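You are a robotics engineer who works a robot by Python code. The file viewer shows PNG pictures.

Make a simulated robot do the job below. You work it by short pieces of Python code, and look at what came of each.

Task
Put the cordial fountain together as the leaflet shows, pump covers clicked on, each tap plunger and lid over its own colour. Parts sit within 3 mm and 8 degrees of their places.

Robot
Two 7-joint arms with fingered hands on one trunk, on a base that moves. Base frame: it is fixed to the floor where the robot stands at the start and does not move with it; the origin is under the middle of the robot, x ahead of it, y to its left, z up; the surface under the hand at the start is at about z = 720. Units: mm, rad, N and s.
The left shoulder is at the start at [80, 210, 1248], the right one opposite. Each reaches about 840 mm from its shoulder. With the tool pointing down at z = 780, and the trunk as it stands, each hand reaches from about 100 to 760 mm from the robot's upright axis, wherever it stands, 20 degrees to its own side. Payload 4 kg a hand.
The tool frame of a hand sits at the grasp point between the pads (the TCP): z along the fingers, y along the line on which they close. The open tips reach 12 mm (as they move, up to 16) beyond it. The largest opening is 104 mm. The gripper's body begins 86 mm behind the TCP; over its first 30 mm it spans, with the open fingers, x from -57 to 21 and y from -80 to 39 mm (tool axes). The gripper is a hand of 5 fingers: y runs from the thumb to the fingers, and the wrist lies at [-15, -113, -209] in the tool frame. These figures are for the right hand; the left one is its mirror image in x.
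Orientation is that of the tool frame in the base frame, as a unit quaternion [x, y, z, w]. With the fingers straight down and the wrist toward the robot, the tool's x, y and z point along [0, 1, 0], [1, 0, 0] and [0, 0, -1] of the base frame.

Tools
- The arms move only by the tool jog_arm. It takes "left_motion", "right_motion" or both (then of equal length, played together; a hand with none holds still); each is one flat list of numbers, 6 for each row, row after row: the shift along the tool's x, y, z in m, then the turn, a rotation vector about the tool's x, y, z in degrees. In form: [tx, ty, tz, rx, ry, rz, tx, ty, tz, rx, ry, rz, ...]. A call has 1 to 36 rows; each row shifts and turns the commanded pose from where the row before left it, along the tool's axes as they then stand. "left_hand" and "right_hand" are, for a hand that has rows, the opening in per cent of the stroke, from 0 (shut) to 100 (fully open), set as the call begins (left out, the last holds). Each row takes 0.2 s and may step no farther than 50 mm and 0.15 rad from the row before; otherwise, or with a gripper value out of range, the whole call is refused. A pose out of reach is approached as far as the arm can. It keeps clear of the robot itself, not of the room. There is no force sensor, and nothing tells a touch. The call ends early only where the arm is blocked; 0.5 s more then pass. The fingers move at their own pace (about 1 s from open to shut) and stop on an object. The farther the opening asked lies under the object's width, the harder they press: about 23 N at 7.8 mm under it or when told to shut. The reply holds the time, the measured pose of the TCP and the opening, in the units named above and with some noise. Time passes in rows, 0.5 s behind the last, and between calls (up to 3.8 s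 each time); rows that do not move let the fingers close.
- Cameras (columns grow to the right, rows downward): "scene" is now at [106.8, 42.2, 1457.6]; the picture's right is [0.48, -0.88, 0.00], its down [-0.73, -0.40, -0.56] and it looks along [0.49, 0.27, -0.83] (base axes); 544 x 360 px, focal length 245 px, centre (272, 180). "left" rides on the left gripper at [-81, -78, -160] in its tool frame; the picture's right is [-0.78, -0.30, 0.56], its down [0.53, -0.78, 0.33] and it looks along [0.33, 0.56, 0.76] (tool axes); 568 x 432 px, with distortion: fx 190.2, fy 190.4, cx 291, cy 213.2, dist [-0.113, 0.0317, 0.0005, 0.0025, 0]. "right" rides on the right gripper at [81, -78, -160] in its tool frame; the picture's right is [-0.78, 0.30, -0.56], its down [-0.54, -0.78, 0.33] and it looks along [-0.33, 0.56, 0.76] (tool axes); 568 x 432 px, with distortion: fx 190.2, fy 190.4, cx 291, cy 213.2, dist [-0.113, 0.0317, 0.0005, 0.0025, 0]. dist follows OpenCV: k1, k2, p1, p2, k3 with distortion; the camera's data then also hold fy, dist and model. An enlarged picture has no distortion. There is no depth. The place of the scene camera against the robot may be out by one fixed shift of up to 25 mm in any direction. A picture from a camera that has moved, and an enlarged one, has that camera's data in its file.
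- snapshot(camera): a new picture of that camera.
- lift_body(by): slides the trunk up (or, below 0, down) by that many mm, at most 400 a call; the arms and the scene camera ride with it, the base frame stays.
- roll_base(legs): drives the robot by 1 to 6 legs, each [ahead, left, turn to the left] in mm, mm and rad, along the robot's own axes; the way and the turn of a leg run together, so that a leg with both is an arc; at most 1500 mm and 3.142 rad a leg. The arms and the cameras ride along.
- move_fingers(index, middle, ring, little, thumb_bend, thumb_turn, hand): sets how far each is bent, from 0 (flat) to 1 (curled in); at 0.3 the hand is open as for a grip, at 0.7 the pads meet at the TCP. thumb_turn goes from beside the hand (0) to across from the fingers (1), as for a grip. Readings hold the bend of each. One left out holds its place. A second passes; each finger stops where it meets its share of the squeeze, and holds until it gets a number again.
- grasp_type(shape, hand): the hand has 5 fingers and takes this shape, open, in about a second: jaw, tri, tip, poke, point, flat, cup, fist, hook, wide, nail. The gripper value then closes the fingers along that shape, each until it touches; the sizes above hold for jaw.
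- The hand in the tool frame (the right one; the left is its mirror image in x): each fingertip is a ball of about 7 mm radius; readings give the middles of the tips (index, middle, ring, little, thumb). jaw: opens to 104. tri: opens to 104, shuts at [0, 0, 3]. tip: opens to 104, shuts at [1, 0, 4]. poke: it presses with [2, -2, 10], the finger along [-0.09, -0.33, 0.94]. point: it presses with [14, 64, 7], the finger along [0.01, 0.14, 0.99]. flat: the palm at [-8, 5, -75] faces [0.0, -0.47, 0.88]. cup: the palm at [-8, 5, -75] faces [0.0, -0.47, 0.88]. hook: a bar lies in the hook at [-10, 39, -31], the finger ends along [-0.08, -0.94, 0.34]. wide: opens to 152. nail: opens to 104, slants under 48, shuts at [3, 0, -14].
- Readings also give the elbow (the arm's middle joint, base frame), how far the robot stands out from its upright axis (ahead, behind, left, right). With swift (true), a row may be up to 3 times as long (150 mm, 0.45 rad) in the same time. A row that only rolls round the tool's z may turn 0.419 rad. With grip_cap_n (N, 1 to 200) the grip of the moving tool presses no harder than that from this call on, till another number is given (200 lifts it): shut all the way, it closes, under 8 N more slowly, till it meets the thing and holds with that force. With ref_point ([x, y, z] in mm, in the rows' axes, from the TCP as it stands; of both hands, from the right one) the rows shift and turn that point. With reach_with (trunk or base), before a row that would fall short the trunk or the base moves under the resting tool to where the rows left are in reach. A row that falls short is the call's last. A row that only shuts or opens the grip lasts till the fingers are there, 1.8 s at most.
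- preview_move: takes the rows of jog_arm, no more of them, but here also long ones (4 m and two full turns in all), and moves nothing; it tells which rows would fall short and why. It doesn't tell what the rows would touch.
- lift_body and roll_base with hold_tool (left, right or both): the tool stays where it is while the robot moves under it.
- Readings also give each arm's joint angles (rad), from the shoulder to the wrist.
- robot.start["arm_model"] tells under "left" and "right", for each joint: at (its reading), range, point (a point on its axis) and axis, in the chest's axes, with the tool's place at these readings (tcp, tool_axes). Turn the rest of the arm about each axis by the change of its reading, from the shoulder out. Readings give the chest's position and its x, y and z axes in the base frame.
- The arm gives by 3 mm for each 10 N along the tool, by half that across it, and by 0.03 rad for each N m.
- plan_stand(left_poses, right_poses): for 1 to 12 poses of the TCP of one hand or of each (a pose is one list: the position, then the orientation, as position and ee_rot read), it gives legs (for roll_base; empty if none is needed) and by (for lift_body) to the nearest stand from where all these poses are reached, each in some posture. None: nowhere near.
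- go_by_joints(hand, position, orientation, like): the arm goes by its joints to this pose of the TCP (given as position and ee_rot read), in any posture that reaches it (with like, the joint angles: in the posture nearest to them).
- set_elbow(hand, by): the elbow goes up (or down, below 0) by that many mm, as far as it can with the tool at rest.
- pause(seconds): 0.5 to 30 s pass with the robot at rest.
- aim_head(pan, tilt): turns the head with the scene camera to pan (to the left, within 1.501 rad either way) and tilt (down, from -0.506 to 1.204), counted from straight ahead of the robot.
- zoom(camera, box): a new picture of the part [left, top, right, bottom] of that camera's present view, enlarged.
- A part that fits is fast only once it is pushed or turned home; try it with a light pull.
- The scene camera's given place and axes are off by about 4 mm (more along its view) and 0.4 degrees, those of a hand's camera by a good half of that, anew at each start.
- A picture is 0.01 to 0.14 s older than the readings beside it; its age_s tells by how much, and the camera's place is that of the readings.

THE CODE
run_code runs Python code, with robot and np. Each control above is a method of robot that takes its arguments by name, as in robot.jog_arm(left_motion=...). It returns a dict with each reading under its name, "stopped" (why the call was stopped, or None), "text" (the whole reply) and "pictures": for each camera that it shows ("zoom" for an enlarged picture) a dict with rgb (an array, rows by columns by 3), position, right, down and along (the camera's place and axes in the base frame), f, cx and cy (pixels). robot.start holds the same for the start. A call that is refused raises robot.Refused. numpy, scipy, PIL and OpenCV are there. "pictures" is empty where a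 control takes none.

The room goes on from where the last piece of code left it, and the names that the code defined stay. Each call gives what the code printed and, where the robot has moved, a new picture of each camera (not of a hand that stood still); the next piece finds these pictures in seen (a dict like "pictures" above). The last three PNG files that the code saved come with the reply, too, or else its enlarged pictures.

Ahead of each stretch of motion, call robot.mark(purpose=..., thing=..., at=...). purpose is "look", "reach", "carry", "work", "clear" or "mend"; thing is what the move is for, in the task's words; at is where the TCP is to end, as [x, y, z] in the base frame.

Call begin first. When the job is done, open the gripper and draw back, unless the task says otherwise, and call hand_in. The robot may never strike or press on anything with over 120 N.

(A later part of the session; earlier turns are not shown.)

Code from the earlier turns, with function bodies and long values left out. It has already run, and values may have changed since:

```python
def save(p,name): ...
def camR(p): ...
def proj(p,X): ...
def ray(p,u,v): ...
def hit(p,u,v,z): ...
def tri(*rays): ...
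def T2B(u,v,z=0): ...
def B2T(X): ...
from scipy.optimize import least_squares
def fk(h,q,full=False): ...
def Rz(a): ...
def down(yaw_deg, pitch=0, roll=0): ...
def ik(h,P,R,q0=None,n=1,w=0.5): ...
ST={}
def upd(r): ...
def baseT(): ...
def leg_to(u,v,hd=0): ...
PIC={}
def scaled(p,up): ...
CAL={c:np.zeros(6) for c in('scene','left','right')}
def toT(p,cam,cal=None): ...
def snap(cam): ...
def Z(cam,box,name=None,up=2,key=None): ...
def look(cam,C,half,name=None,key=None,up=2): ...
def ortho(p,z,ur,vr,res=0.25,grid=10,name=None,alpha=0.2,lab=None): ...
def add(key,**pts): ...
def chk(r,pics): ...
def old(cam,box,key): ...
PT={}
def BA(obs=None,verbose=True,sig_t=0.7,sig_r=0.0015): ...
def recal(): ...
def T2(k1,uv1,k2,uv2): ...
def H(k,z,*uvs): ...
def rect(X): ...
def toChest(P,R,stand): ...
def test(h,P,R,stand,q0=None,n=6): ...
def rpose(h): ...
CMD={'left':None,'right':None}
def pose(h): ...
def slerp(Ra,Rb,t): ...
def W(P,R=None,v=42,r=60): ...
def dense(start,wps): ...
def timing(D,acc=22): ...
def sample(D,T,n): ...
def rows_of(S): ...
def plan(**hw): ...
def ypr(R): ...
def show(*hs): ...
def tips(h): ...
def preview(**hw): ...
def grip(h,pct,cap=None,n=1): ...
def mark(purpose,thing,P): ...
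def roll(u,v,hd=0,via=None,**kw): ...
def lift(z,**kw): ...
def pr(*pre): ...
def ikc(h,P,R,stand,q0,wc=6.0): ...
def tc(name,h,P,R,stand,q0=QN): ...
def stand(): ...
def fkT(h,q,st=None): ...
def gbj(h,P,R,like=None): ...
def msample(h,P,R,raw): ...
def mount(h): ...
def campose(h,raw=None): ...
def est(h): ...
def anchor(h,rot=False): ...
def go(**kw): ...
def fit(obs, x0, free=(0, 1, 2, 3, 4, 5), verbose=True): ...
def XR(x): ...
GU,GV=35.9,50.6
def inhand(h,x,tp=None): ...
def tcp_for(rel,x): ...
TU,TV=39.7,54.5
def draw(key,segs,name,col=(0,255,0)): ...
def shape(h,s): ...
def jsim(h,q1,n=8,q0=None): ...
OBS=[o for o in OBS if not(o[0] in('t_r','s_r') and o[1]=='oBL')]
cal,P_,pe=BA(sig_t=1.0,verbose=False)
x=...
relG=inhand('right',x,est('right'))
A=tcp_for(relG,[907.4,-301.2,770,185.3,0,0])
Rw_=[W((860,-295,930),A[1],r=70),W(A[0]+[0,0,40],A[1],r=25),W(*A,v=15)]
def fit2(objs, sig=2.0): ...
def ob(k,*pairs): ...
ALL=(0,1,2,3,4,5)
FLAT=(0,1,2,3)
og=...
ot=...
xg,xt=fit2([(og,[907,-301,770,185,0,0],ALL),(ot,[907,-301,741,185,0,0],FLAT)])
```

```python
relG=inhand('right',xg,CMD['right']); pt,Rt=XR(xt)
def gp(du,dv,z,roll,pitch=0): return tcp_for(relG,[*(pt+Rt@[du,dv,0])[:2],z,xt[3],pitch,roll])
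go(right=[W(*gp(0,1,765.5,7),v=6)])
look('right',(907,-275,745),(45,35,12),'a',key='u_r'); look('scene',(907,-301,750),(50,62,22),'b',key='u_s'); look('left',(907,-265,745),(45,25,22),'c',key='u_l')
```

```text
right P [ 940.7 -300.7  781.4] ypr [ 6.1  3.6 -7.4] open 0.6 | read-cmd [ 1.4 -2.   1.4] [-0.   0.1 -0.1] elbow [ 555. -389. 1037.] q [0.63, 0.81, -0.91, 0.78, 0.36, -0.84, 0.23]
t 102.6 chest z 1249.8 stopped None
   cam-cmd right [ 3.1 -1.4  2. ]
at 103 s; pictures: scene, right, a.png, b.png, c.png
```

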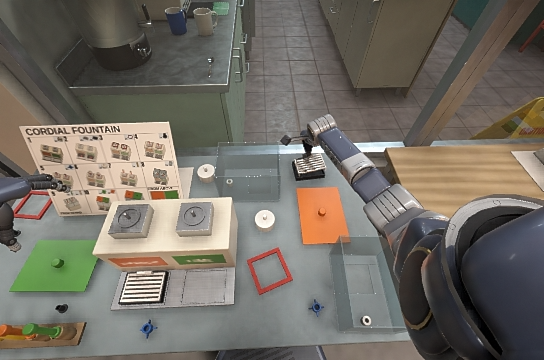

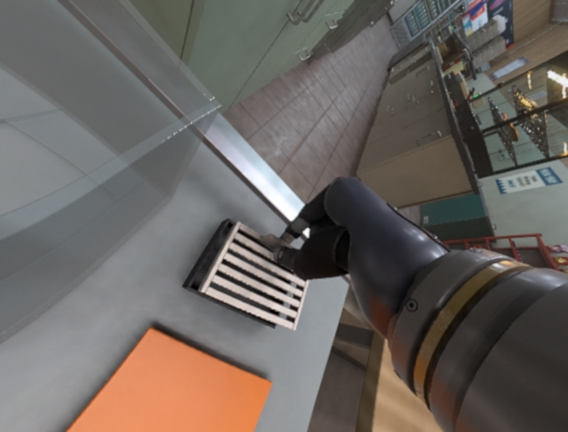

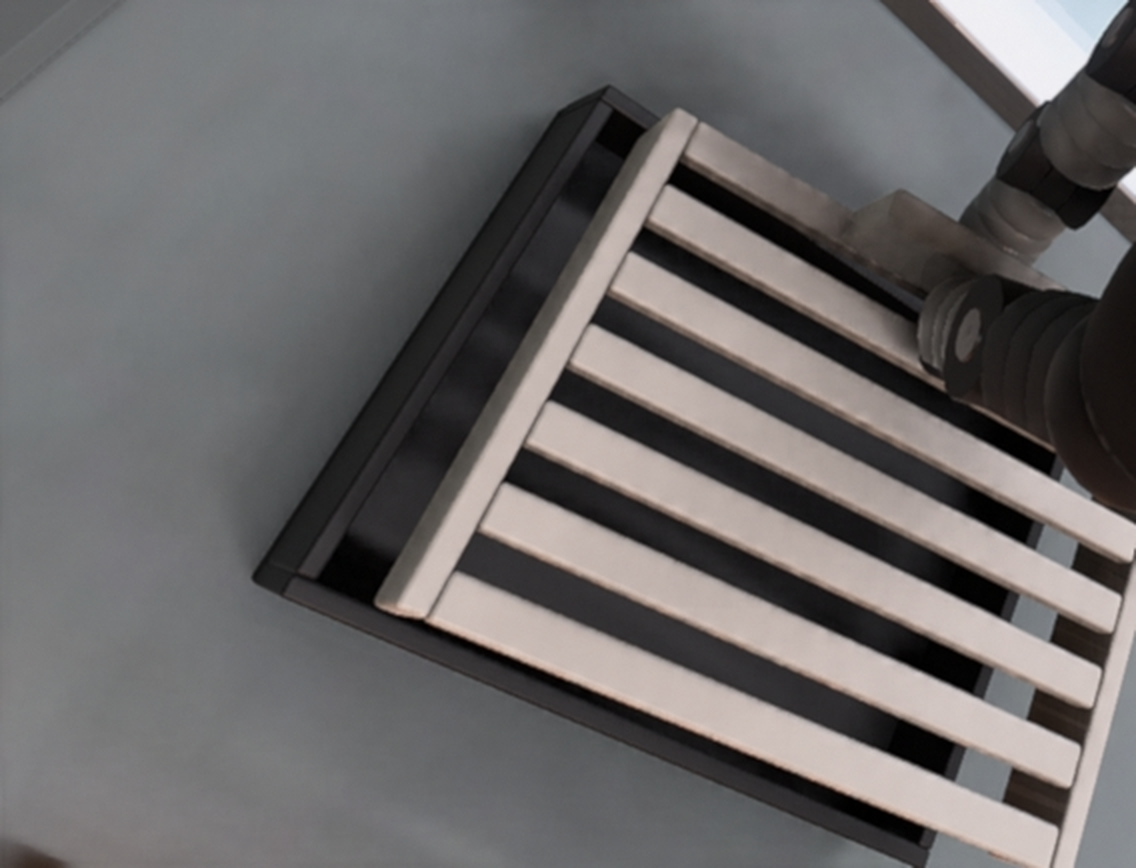

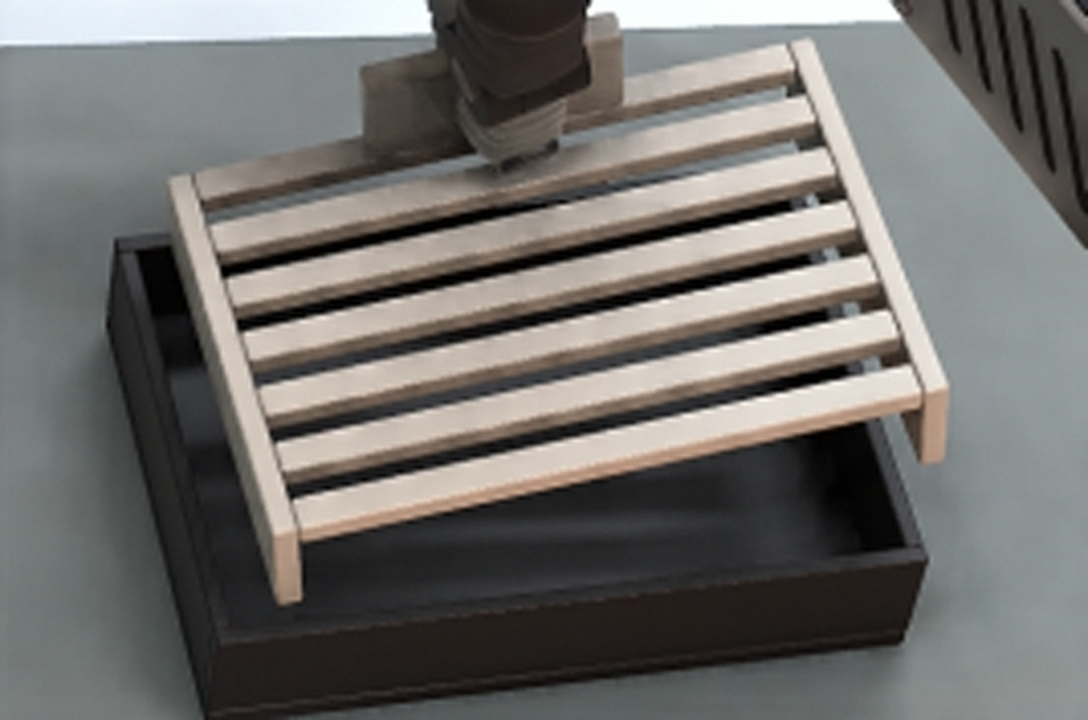

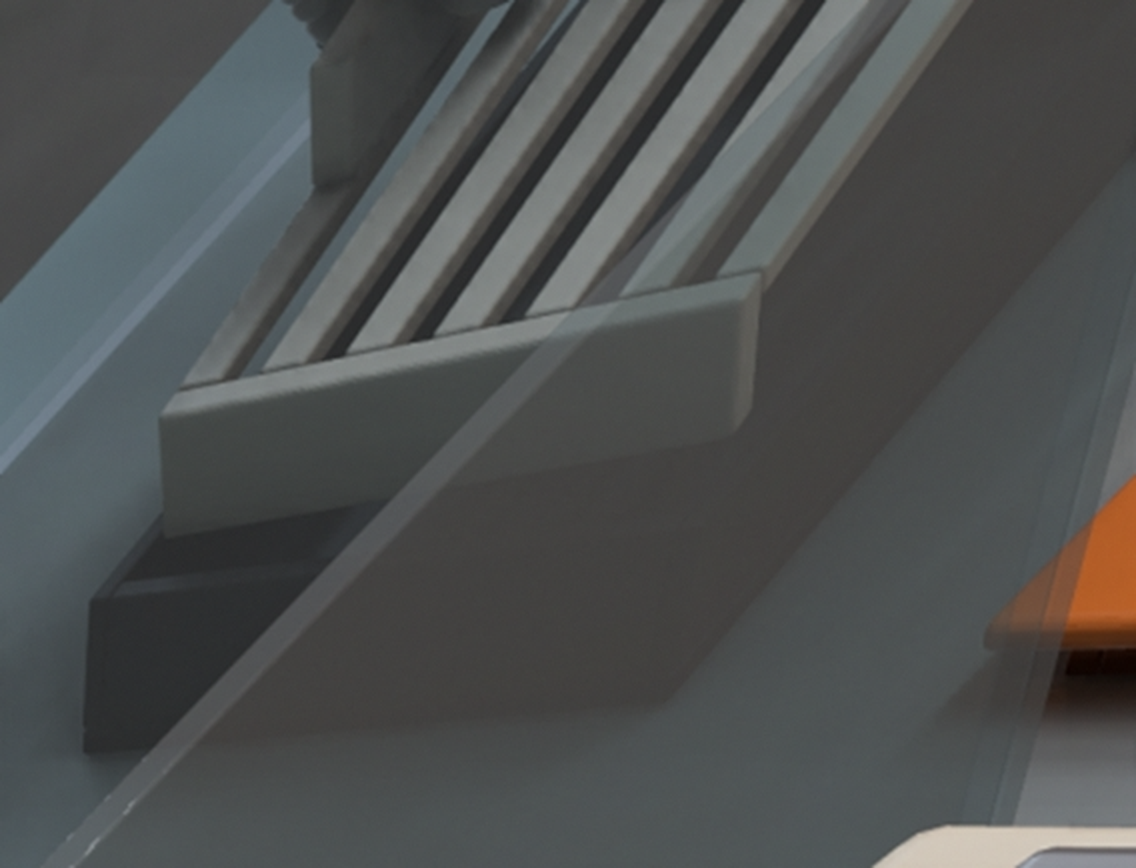

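```python
og=ob('u_r',((-GU,-GV,0),(678,106)),((GU,-GV,0),(397,612)),((GU,-GV,-16),(374,603)),((-GU,-20,16),(899,188)))+\
   ob('u_s',((-GU,-GV,0),(169,178)),((-GU,GV,0),(813,39)),((GU,-GV,0),(275,535)),((GU,GV,0),(948,388)),((GU,-GV,-16),(277,605)),((GU,GV,-16),(943,460)))+\
   ob('u_l',((-GU,-GV,0),(161,413)),((-GU,-GV,-16),(165,537)),((GU,-GV,0),(745,299)),((GU,-GV,-16),(734,433)))
ot=ob('u_r',((-TU,-TV,0),(610,85)),((TU,-TV,0),(282,595)),((TU,-TV,-21.5),(251,579)))+\
   ob('u_s',((-TU,-TV,0),(115,239)),((TU,-TV,0),(218,645)),((TU,TV,0),(928,559)),((TU,TV,-21.5),(904,643)))+\
   ob('u_l',((-TU,-TV,0),(91,600)),((-TU,-TV,-21.5),(84,753)),((TU,-TV,-21.5),(668,703)))
xg,xt=fit2([(og,[907,-301,770,185,0,0],ALL),(ot,[907,-301,741,185,0,0],FLAT)])
pt,Rt=XR(xt); pg,Rg=XR(xg)
for m in[(GU,GV,-16),(-GU,GV,-16),(GU,-GV,-16),(-GU,-GV,-16)]: print(m,Rt.T@(Rg@m+pg-pt))
```

```text
fit [ 908.5 -303.4  766.5  186.7   -1.6    7.4]
fit [ 907.5 -301.2  740.6  185.5    0.     0. ]
res [1, 3, 2, 1, 2, 3, 2, 5, 4, 1, 6, 7, 3, 4, 0, 0, 0, 1, 3, 0, 2, 1, 2, 1] shifts {'u_r': [-1.1, 1.2, -0.7], 'u_s': [1.5, -0.4, -0.8], 'u_l': [-0.3, -0.8, 1.5]}
(35.9, 50.6, -16) [34.3 55.3 17.5]
(-35.9, 50.6, -16) [-37.5  53.8  15.5]
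(35.9, -50.6, -16) [ 36.7 -45.1   4.5]
(-35.9, -50.6, -16) [-35.  -46.5   2.5]
at 103 s; pictures: none, as the robot has not moved
```

```python
relG=inhand('right',xg,CMD['right'])
z0=xt[2]
go(right=[W(*gp(-0.1,1.5,z0+24.5,7),v=4,r=0.3),W(*gp(-0.1,1.5,z0+13,7),v=5,r=1),W(*gp(-0.1,-3.5,z0+13,7),v=3)])
look('right',(907,-301,745),(48,60,12),'a',key='u_r'); look('scene',(907,-301,745),(50,62,22),'b',key='u_s')
```

```text
6 rows: every row is in reach
right P [ 937.  -294.2  770.4] ypr [ 5.   1.9 -7. ] open 0.7 | read-cmd [-0.8 -0.3  2.4] [0.  0.1 0. ] elbow [ 548. -383. 1026.] q [0.63, 0.78, -0.91, 0.79, 0.31, -0.8, 0.29]
t 104.1 chest z 1249.8 stopped None
   cam-cmd right [-0.1 -1.   2.5]
at 104 s; pictures: scene, right, a.png, b.png
```

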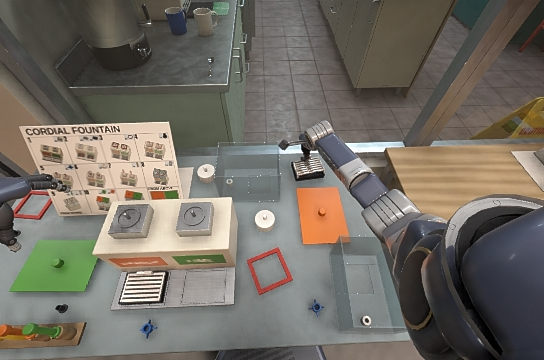

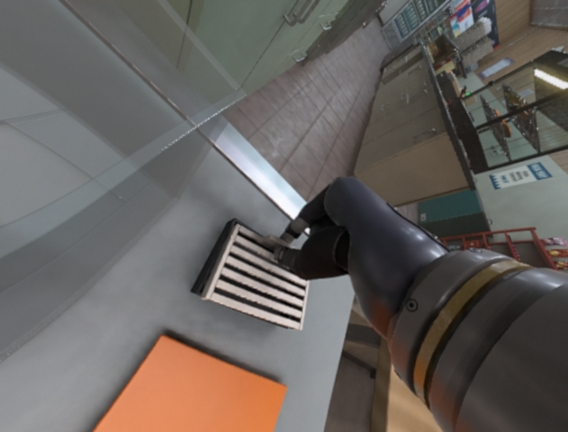

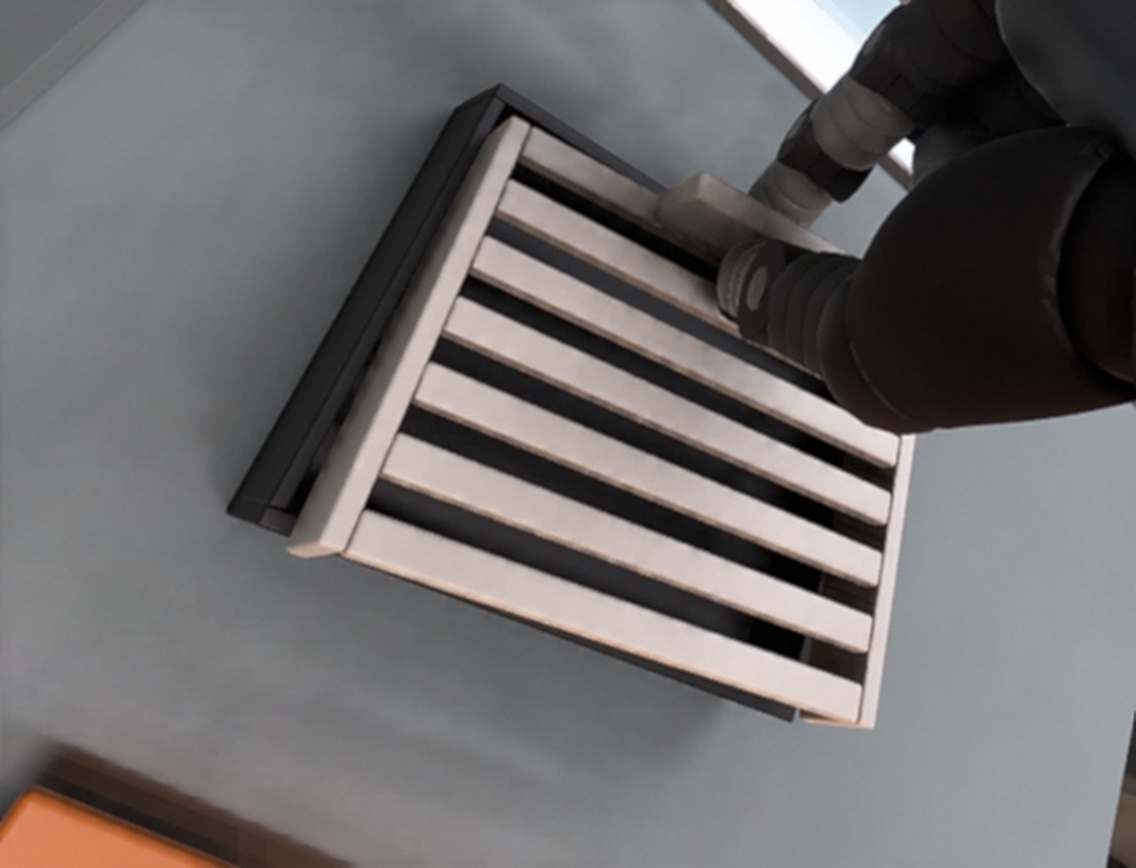

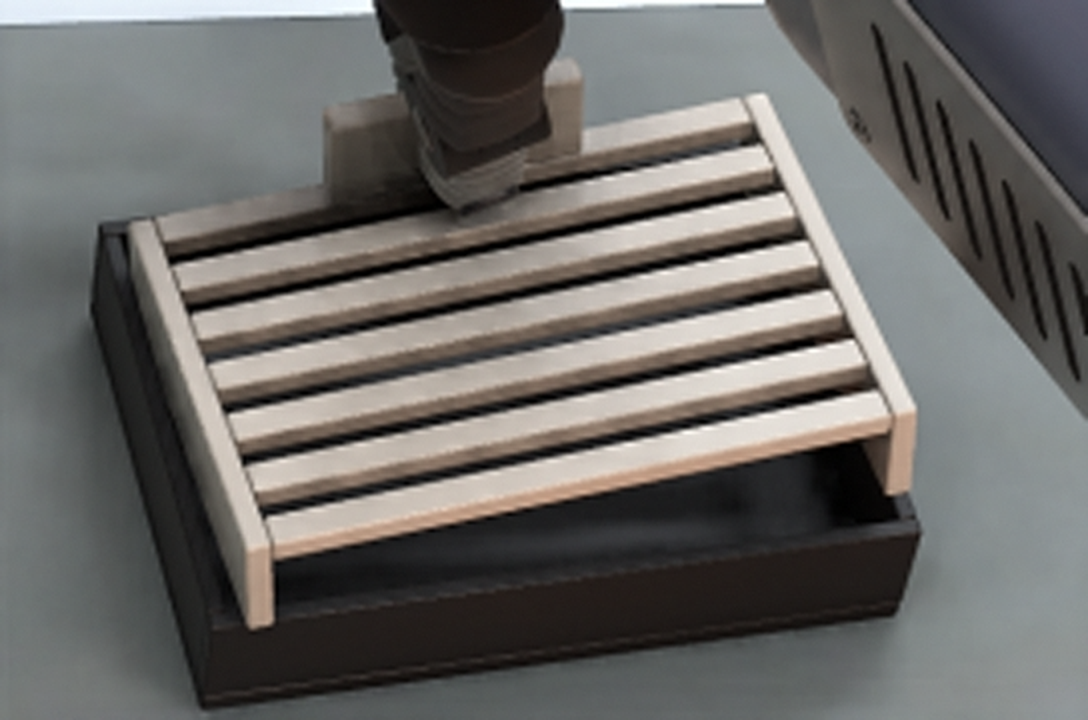

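```python
look('left',(907,-265,745),(45,25,22),'c',key='u_l')
og=ob('u_r',((-GU,-GV,0),(513,114)),((GU,-GV,0),(318,545)),((GU,-GV,-16),(286,551)),((GU,GV,0),(875,728)),((-GU,-20,16),(704,171)))+\
   ob('u_s',((-GU,-GV,0),(130,224)),((-GU,GV,0),(766,94)),((GU,-GV,0),(246,550)),((GU,GV,0),(917,412)),((GU,-GV,-16),(249,630)),((GU,GV,-16),(911,491)))
ot=ob('u_r',((-TU,-TV,0),(500,82)),((TU,-TV,0),(259,524)),((TU,-TV,-21.5),(226,512)),((TU,TV,0),(796,723)))+\
   ob('u_s',((-TU,-TV,0),(100,224)),((TU,-TV,0),(208,631)),((TU,TV,0),(921,531)),((TU,TV,-21.5),(896,614)),((TU,-TV,-21.5),(203,708)))
xg,xt=fit2([(og,[907,-301,755,185,0,0],ALL),(ot,[907,-301,741,185,0,0],FLAT)])
def corners():
    pt,Rt=XR(xt); pg,Rg=XR(xg)
    for m in[(GU,GV,-16),(-GU,GV,-16),(GU,-GV,-16),(-GU,-GV,-16),(-GU,-GV,0)]: print(m,Rt.T@(Rg@m+pg-pt))
corners()
```

```text
fit [ 903.9 -298.7  759.4  187.7   -7.3    4.7]
fit [ 906.6 -299.4  742.2  186.8    0.     0. ]
res [2, 0, 1, 2, 3, 1, 1, 3, 2, 4, 2, 2, 1, 1, 2, 3, 6, 0, 2, 4] shifts {'u_r': [-0.7, 1.1, -0.2], 'u_s': [0.7, -1.1, 0.2]}
(35.9, 50.6, -16) [38.9 51.3 10. ]
(-35.9, 50.6, -16) [-32.3  50.2   0.9]
(35.9, -50.6, -16) [ 41.6 -49.5   1.8]
(-35.9, -50.6, -16) [-29.6 -50.7  -7.4]
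(-35.9, -50.6, 0) [-31.6 -52.    8.5]
at 104 s; pictures: c.png
```

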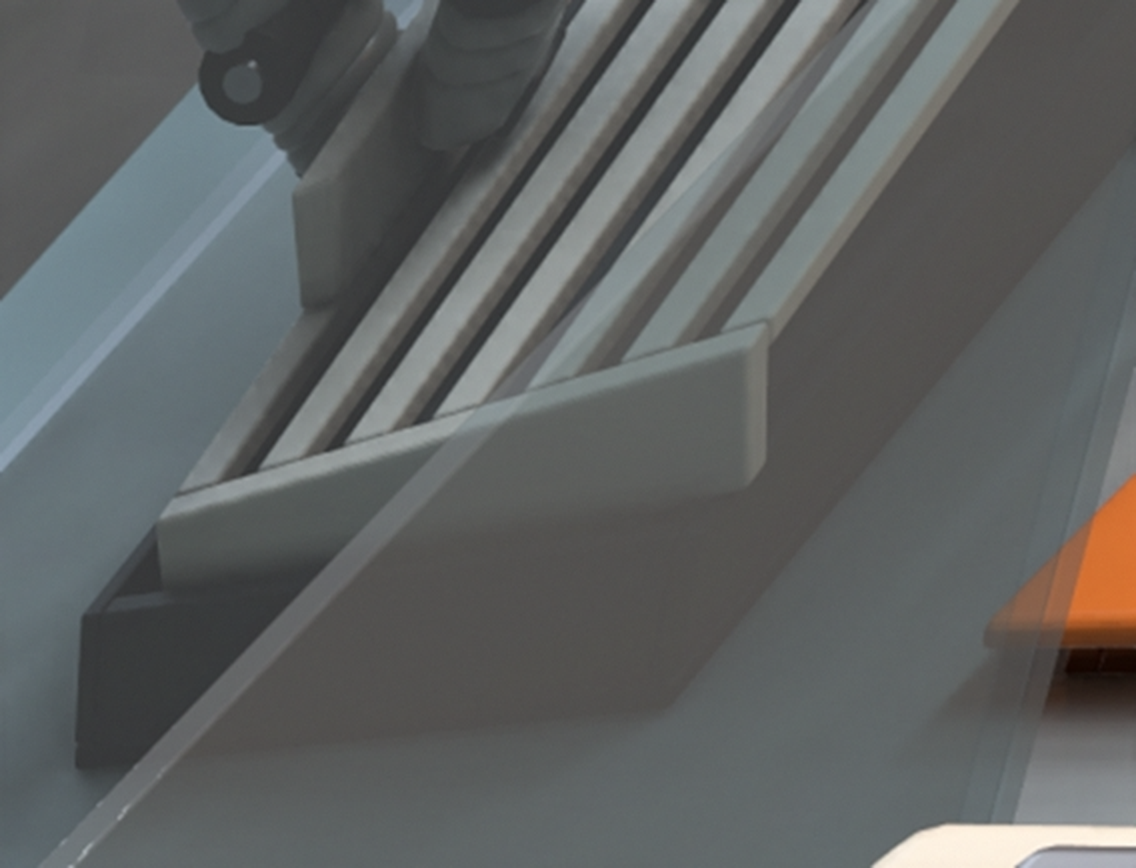

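```python
pt,Rt=XR(xt); P,R=CMD['right']
mark('mend','second drip grate: slide its rail off the tray wall',P+Rt@[-7,0,1])
go(right=[W(P+[0,0,2],v=3,r=0.5),W(P+Rt@[-7.5,-0.3,2],v=3)])
look('right',(907,-301,745),(48,60,12),'a',key='u_r'); look('scene',(907,-301,745),(50,62,22),'b',key='u_s')
```

```text
4 rows: every row is in reach
right P [ 945.7 -293.9  770. ] ypr [ 5.   1.9 -7. ] open 0.7 | read-cmd [ 0.5 -1.2 -0. ] [0.  0.1 0. ] elbow [ 552. -379. 1032.] q [0.6, 0.8, -0.9, 0.74, 0.33, -0.78, 0.28]
t 105.3 chest z 1249.8 stopped None
   cam-cmd right [ 0.4 -1.3 -0.1]
at 105 s; pictures: scene, right, a.png, b.png
```

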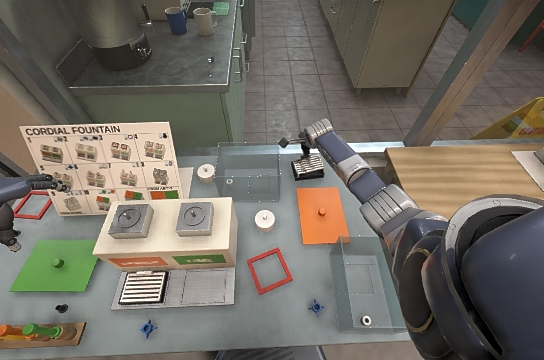

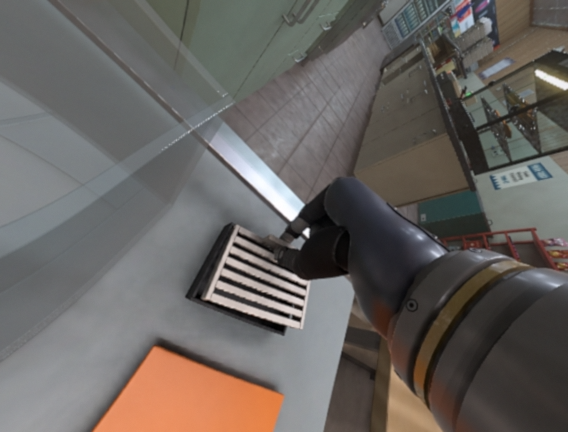

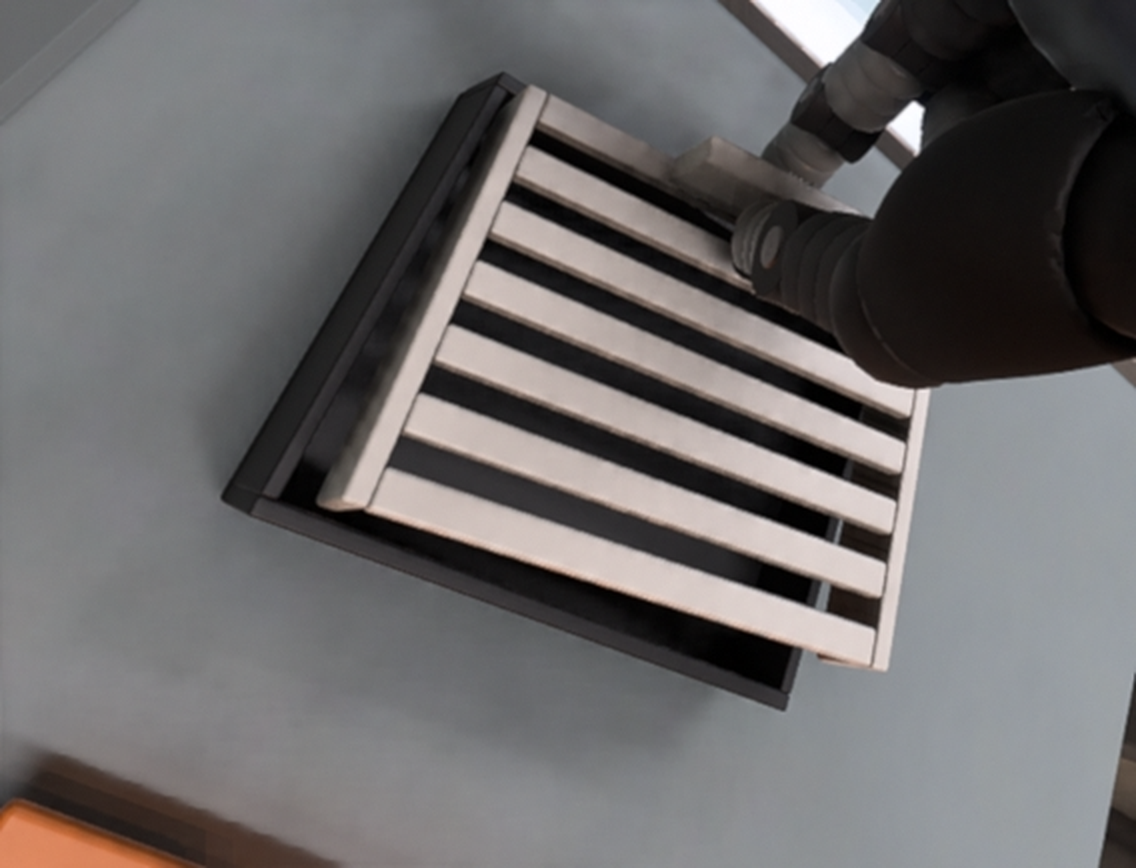

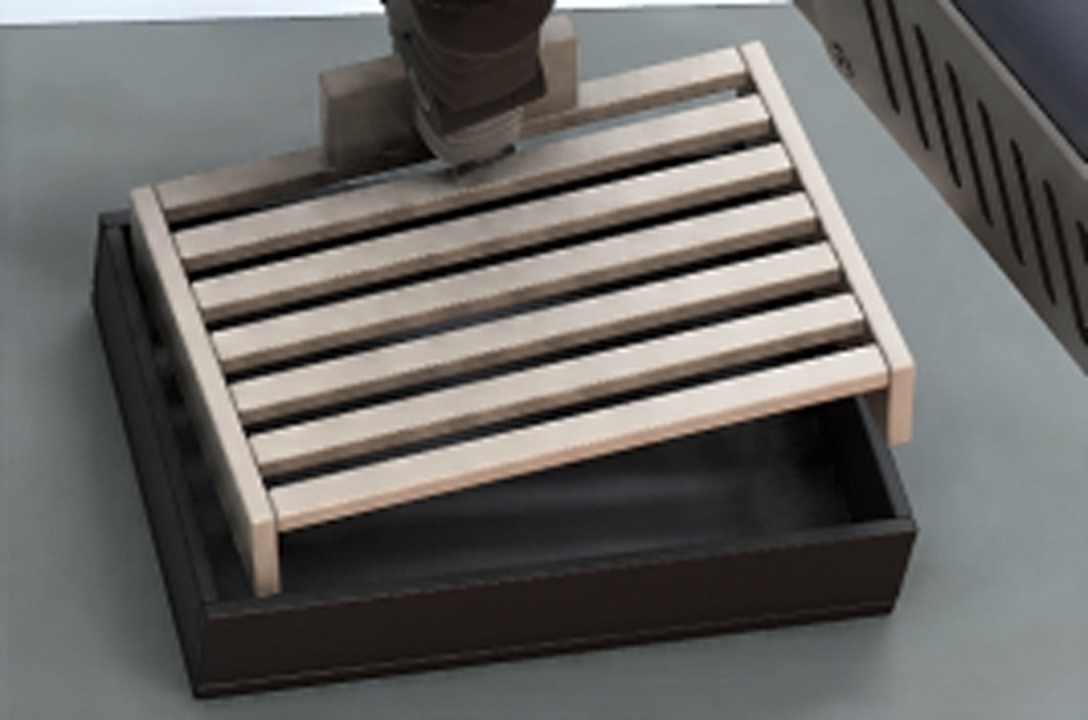

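```python
og=ob('u_r',((-GU,-GV,0),(530,83)),((GU,-GV,0),(343,503)),((GU,-GV,-16),(316,501)),((GU,GV,0),(887,670)),((-GU,-20,16),(713,134)))+\
   ob('u_s',((-GU,-GV,0),(131,190)),((-GU,GV,0),(761,41)),((GU,-GV,0),(252,521)),((GU,GV,0),(914,365)),((GU,-GV,-16),(256,598)),((GU,GV,-16),(910,441)))
ot=ob('u_r',((-TU,-TV,0),(503,70)),((TU,-TV,0),(250,513)),((TU,-TV,-21.5),(221,499)),((TU,TV,0),(787,711)))+\
   ob('u_s',((-TU,-TV,0),(101,214)),((TU,-TV,0),(203,618)),((TU,TV,0),(917,529)),((TU,TV,-21.5),(892,612)),((TU,-TV,-21.5),(197,698)))
xg,xt=fit2([(og,[907,-301,755,185,0,0],ALL),(ot,[907,-301,741,185,0,0],FLAT)])
corners()
```

```text
fit [ 912.6 -299.2  757.6  188.5   -5.5    6.4]
fit [ 908.1 -298.7  741.3  186.     0.     0. ]
res [1, 3, 3, 2, 2, 1, 2, 3, 2, 4, 2, 1, 1, 1, 1, 3, 4, 1, 1, 3] shifts {'u_r': [-0.3, 0.3, 0.1], 'u_s': [0.3, -0.3, -0.1]}
(35.9, 50.6, -16) [29.9 54.6  9.5]
(-35.9, 50.6, -16) [-41.5  51.4   2.6]
(35.9, -50.6, -16) [ 35.5 -45.8  -1.8]
(-35.9, -50.6, -16) [-35.9 -49.   -8.7]
(-35.9, -50.6, 0) [-37.4 -50.9   7.2]
at 105 s; pictures: none, as the robot has not moved
```

```python
relG=inhand('right',xg,CMD['right']); pt,Rt=XR(xt); z0=xt[2]
mark('carry','second drip grate into the right drip tray',gp(-0.6,-2.2,z0-1,0)[0])
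go(right=[W(*gp(-0.7,-3.2,z0+13.2,6.5,-1.5),v=2.5)])
look('right',(907,-301,745),(48,60,12),'a',key='u_r'); look('scene',(907,-301,745),(50,62,22),'b',key='u_s')
```

```text
right P [ 940.2 -292.1  768.8] ypr [ 2.4 -2.  -7. ] open 0.7 | read-cmd [-0.2 -1.6 -0.4] [-0.2  0.1 -0. ] elbow [ 539. -382. 1017.] q [0.64, 0.73, -0.91, 0.83, 0.19, -0.76, 0.41]
t 106.5 chest z 1249.8 stopped None
   cam-cmd right [ 0.7 -1.5  0.8]
at 106 s; pictures: scene, right, a.png, b.png
```

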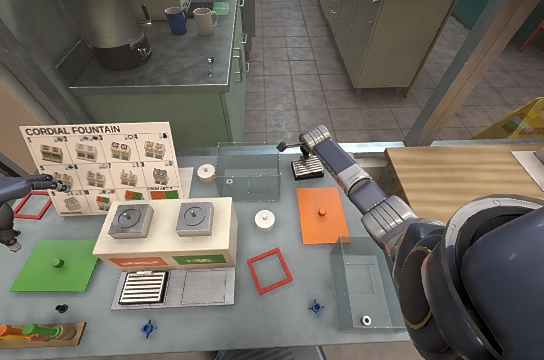

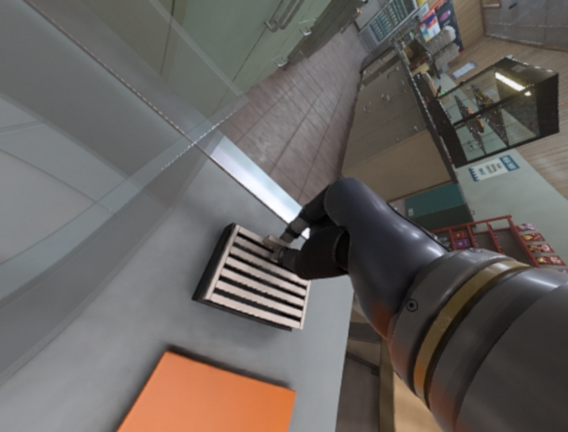

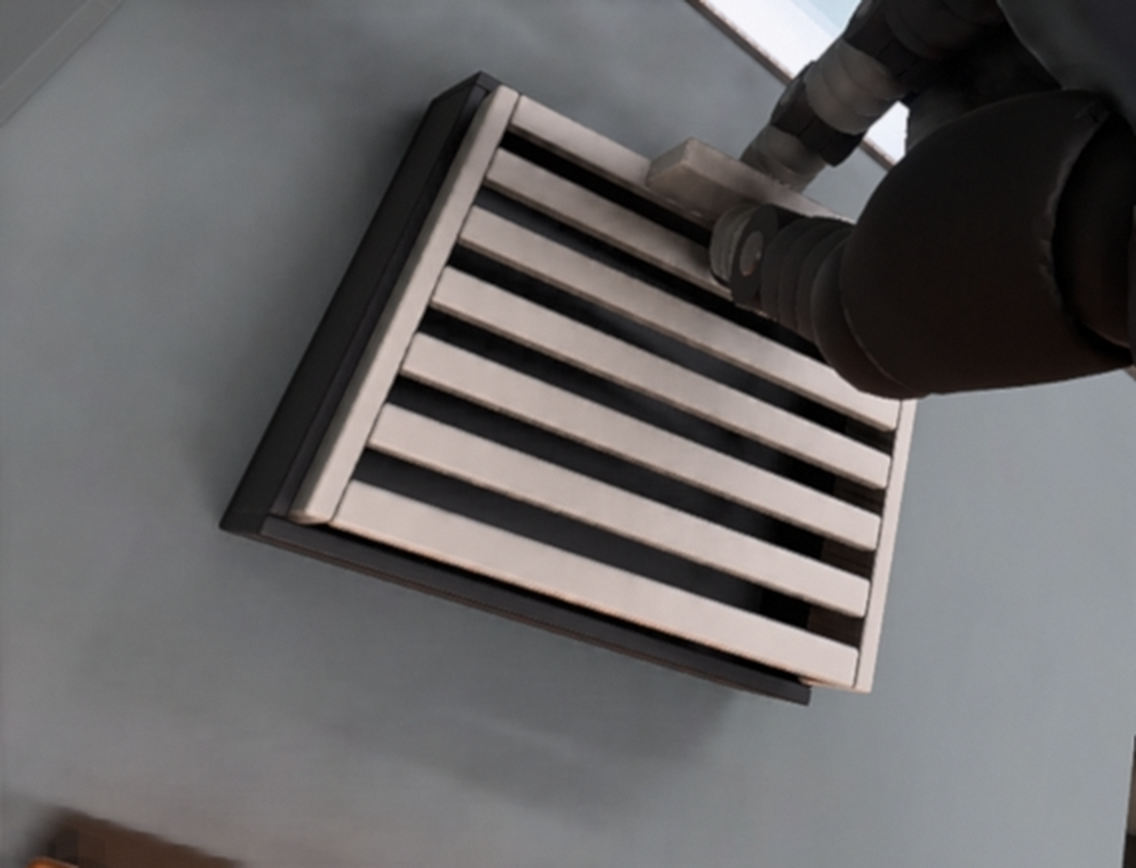

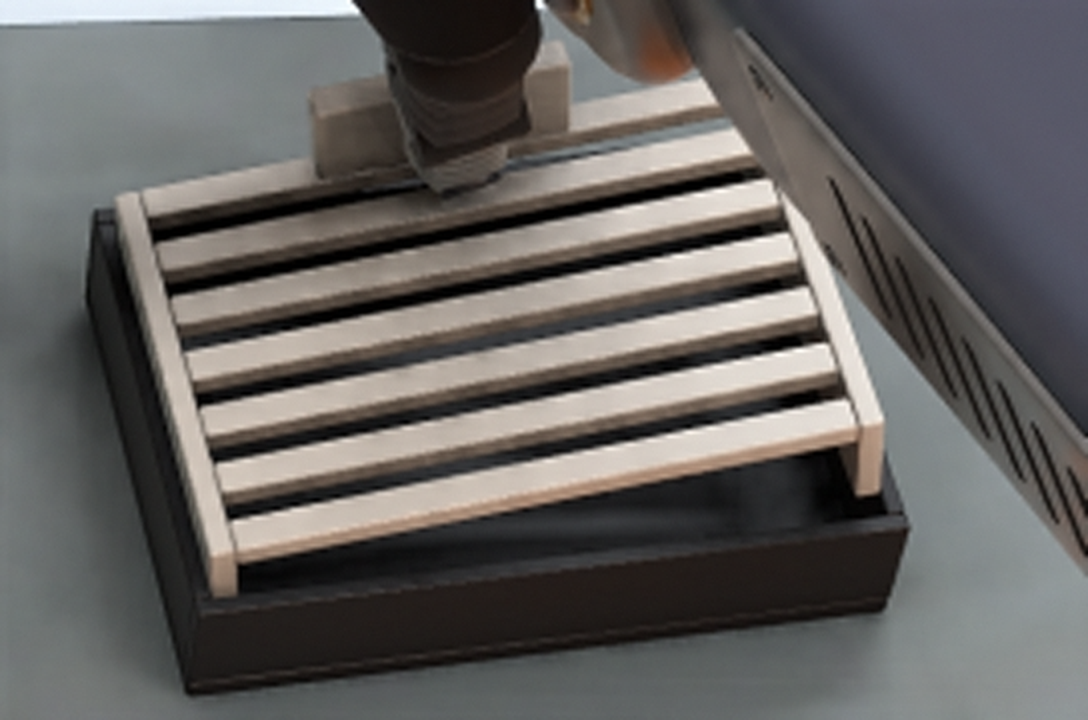

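```python
og=ob('u_r',((-GU,-GV,0),(501,83)),((GU,-GV,0),(301,517)),((GU,GV,0),(872,692)),((GU,GV,-16),(826,686)),((-GU,-20,16),(693,137)))[:3]+ob('u_r',((-GU,-20,16),(693,137)))+\
   ob('u_s',((-GU,-GV,0),(116,196)),((GU,-GV,0),(210,555)),((GU,GV,0),(883,422)),((GU,GV,-16),(879,494)),((-GU,-20,16),(309,90)),((-GU,20,16),(565,41)))
ot=ob('u_r',((-TU,-TV,0),(482,70)),((TU,-TV,0),(260,534)),((TU,-TV,-21.5),(218,527)),((TU,TV,0),(809,704)))+\
   ob('u_s',((-TU,-TV,0),(94,211)),((TU,-TV,0),(195,618)),((TU,TV,0),(909,528)),((TU,TV,-21.5),(884,610)),((TU,-TV,-21.5),(188,694)))
xg,xt=fit2([(og,[907,-301,755,185,0,0],ALL),(ot,[907,-301,741,185,0,0],FLAT)])
corners()
```

```text
fit [ 908.3 -295.5  755.8  185.7   -1.7    6.8]
fit [ 909.4 -297.9  740.5  185.9    0.     0. ]
res [1, 4, 4, 3, 1, 1, 3, 2, 2, 1, 1, 1, 1, 1, 1, 6, 1, 2, 4] shifts {'u_r': [-0.6, 0.4, -0.0], 'u_s': [0.6, -0.4, 0.0]}
(35.9, 50.6, -16) [37.2 49.5  6.5]
(-35.9, 50.6, -16) [-34.6  49.8   4.4]
(35.9, -50.6, -16) [ 37.1 -51.   -5.5]
(-35.9, -50.6, -16) [-34.6 -50.7  -7.6]
(-35.9, -50.6, 0) [-35.1 -52.6   8.3]
at 106 s; pictures: none, as the robot has not moved
```

```python
relG=inhand('right',xg,CMD['right']); pt,Rt=XR(xt); z0=xt[2]
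go(right=[W(*gp(0.1,-2.2,z0+8,2.5,-1.0),v=3,r=1),W(*gp(0.1,-1.4,z0-0.5,0.3,-0.5),v=4)])
look('right',(907,-298,740),(48,60,12),'a',key='u_r'); look('scene',(907,-298,740),(50,62,22),'b',key='u_s')
```

```text
5 rows: every row is in reach
right P [ 941.9 -292.7  756.7] ypr [ 2.  -3.  -0.3] open 1.0 | read-cmd [0.9 0.3 2.5] [-0.  -0.1 -0.3] elbow [ 530. -385. 1014.] q [0.66, 0.72, -0.87, 0.77, 0.35, -0.64, 0.3]
t 107.7 chest z 1249.9 stopped None
   cam-cmd right [ 1.  -0.7  1.7]
at 108 s; pictures: scene, right, a.png, b.png
```

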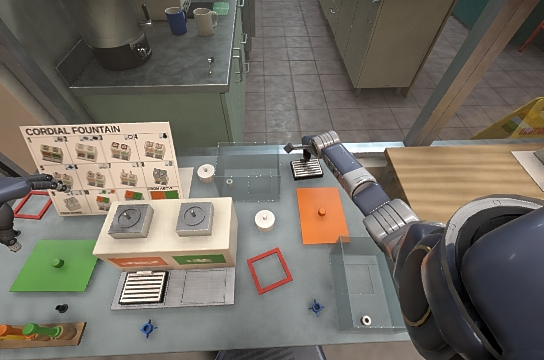

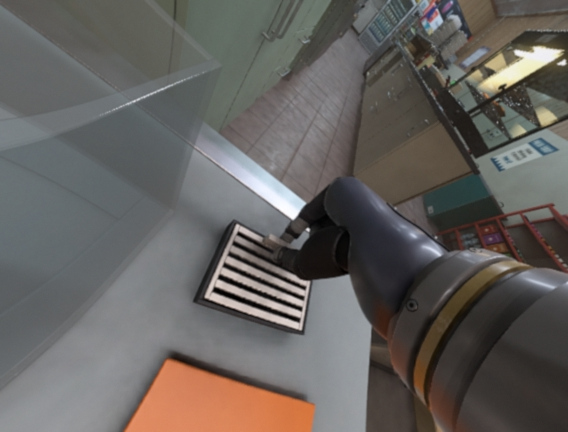

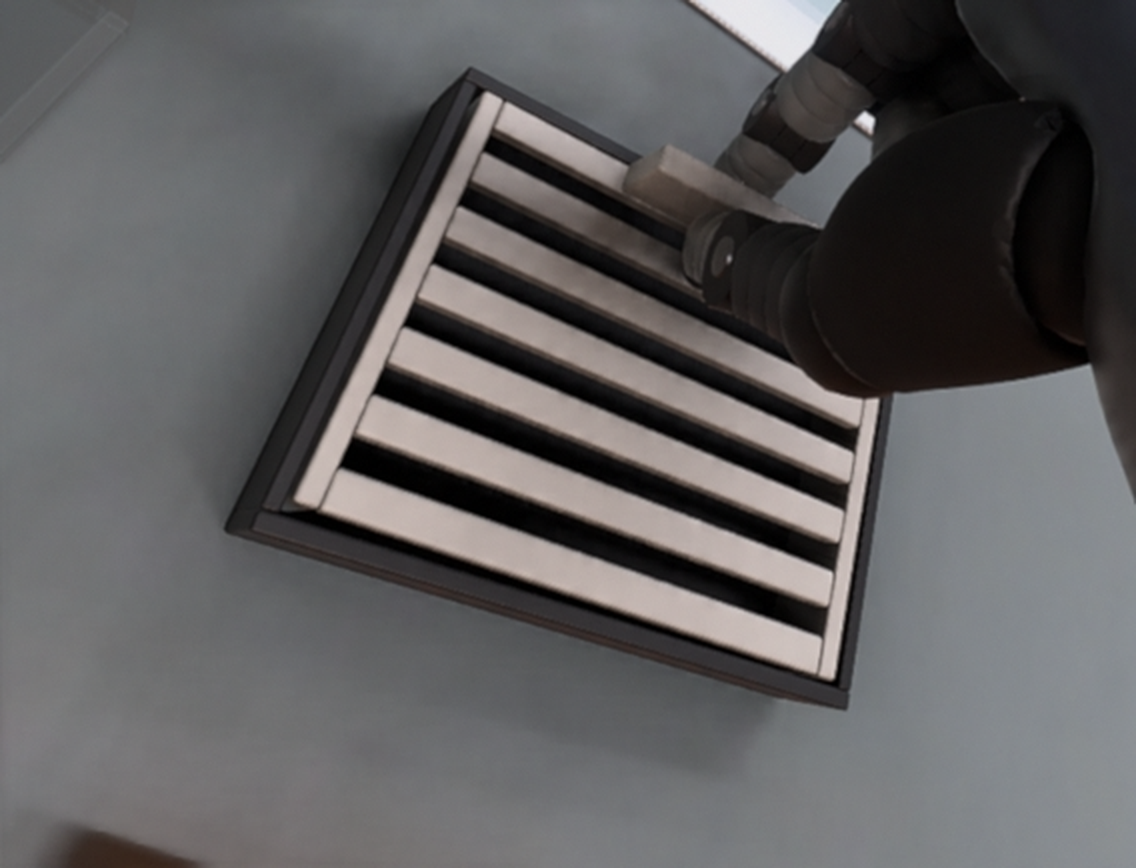

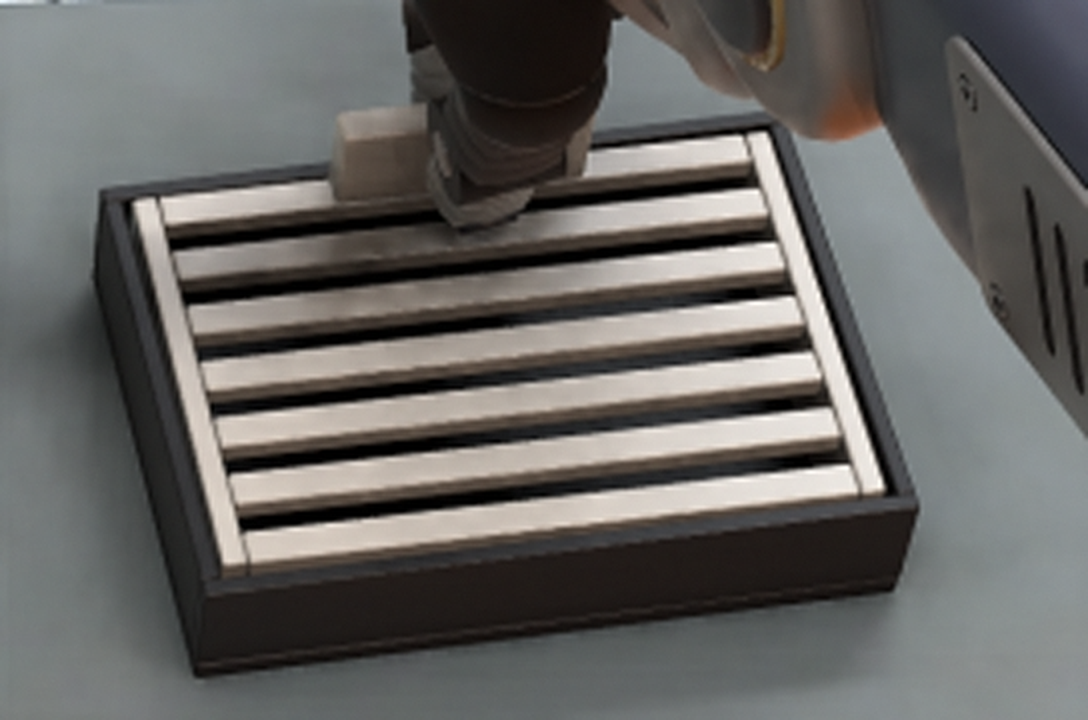

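```python
mark('clear','second drip grate in its tray',(900,-315,820))
grip('right',16,cap=200)
P,R=CMD['right']
Rw=down(95.9,0,-8); Pg=pt+Rt@[8,-1,0]
Rw_=[W(P+[0,0,35],v=20,r=20),W((Pg[0]-5,Pg[1]-12,800),Rw)]
ok=preview(right=Rw_+[W((Pg[0],Pg[1],737),Rw)])
if ok:
    mark('reach','right drip tray with its grate',(Pg[0],Pg[1],737))
    go(right=Rw_); shape('right','wide')
    go(right=[W((Pg[0],Pg[1],765),Rw,v=15)],rg=84)
    look('right',(909,-297,740),(55,70,15),'a',key='u_r')
```

```text
right P [ 941.1 -293.6  754. ] ypr [ 2.1 -2.9 -0.3] open 17.3 | read-cmd [ 0.1 -0.6 -0.2] [-0.   0.  -0.2] elbow [ 530. -385. 1014.] q [0.66, 0.72, -0.87, 0.77, 0.35, -0.64, 0.3]
t 109.2 chest z 1249.8 stopped None
[[0.3, 14.9, 4.0], [-7.9, -4.6, -48.3], [-25.0, -5.8, -57.2], [-37.1, -7.7, -64.6], [-0.3, -17.7, 2.9]]
16 rows: right hand would fall short: row 15, 16 (row 15: joint 4 at its end (1 is at the shoulder); short by 31.0 mm and 0.017 rad; the last pose is in reach with the trunk moved by -200.0 mm; with reach_with the robot looks for a place from which the rows are in reach)
at 109 s; pictures: scene, right
```

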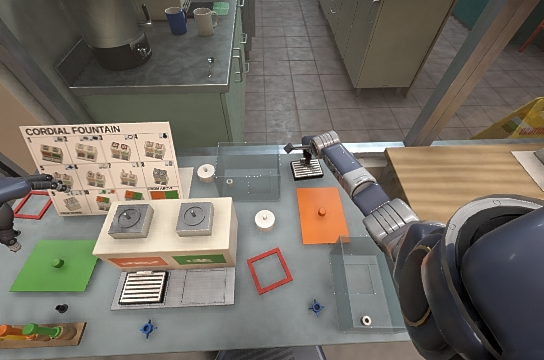

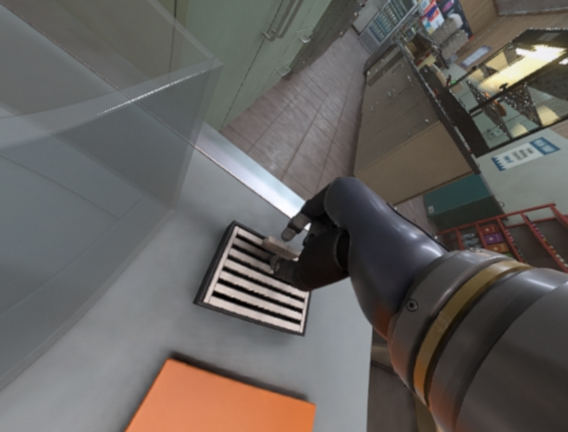

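```python
mark('reach','right drip tray with its grate',(Pg[0],Pg[1],737))
Rw=down(95.9,0,-9)
go(right=[W(P+[0,0,35],v=20,r=20),W((Pg[0]-5,Pg[1]-12,810),Rw)])
lift(1170,hold_tool='both'); show()
shape('right','wide')
if preview(right=[W((Pg[0],Pg[1],765),Rw,v=15),W((Pg[0],Pg[1],737),Rw,v=15)]):
    go(right=[W((Pg[0],Pg[1],765),Rw,v=15)],rg=84)
    look('right',(909,-297,740),(55,70,15),'a',key='u_r')
```

```text
15 rows: every row is in reach
right P [ 895.9 -310.7  812.8] ypr [96.   0.  -8.8] open 16.1 | read-cmd [-0.4 -1.   2.8] [-0.1  0.2  0.1] elbow [ 597. -405. 1092.] q [0.65, 1.07, -0.85, 0.3, 1.44, -1.35, -2.02]
t 112.9 chest z 1250.3 stopped None
   cam-cmd right [-1.3 -2.   3. ]
chest 1171.4 None
left P [604.5 344.  989.8] ypr [-13.8   0.2   0. ] open 123.3 elbow [ 237.  370. 1050.] q [1.21, 1.19, -1.05, 1.59, 1.37, -1.45, -0.32]
right P [ 894.8 -312.2  813.3] ypr [95.8  0.  -8.9] open 16.1 elbow [ 589. -438. 1026.] q [0.78, 1.11, -0.93, 0.61, 1.46, -1.46, -1.79]
t 114.8 chest z 1171.4 stopped None
wide 147.4 [[5.2, 81.7, -13.1], [-12.0, 81.4, -12.4], [-29.0, 79.0, -13.7], [-46.4, 68.8, -29.2], [-1.6, -83.0, -13.1]]
6 rows: every row is in reach
5 rows: every row is in reach
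right P [ 901.  -296.2  762.7] ypr [95.9  0.1 -8.9] open 127.1 | read-cmd [-0.3  1.5 -2.3] [-0.1  0.1 -0. ] elbow [ 596. -418. 1017.] q [0.68, 1.08, -0.9, 0.43, 1.46, -1.37, -1.9]
t 117.2 chest z 1171.4 stopped None
   cam-cmd right [-1.4  0.5 -1.1]
at 117 s; pictures: scene, right, a.png
```

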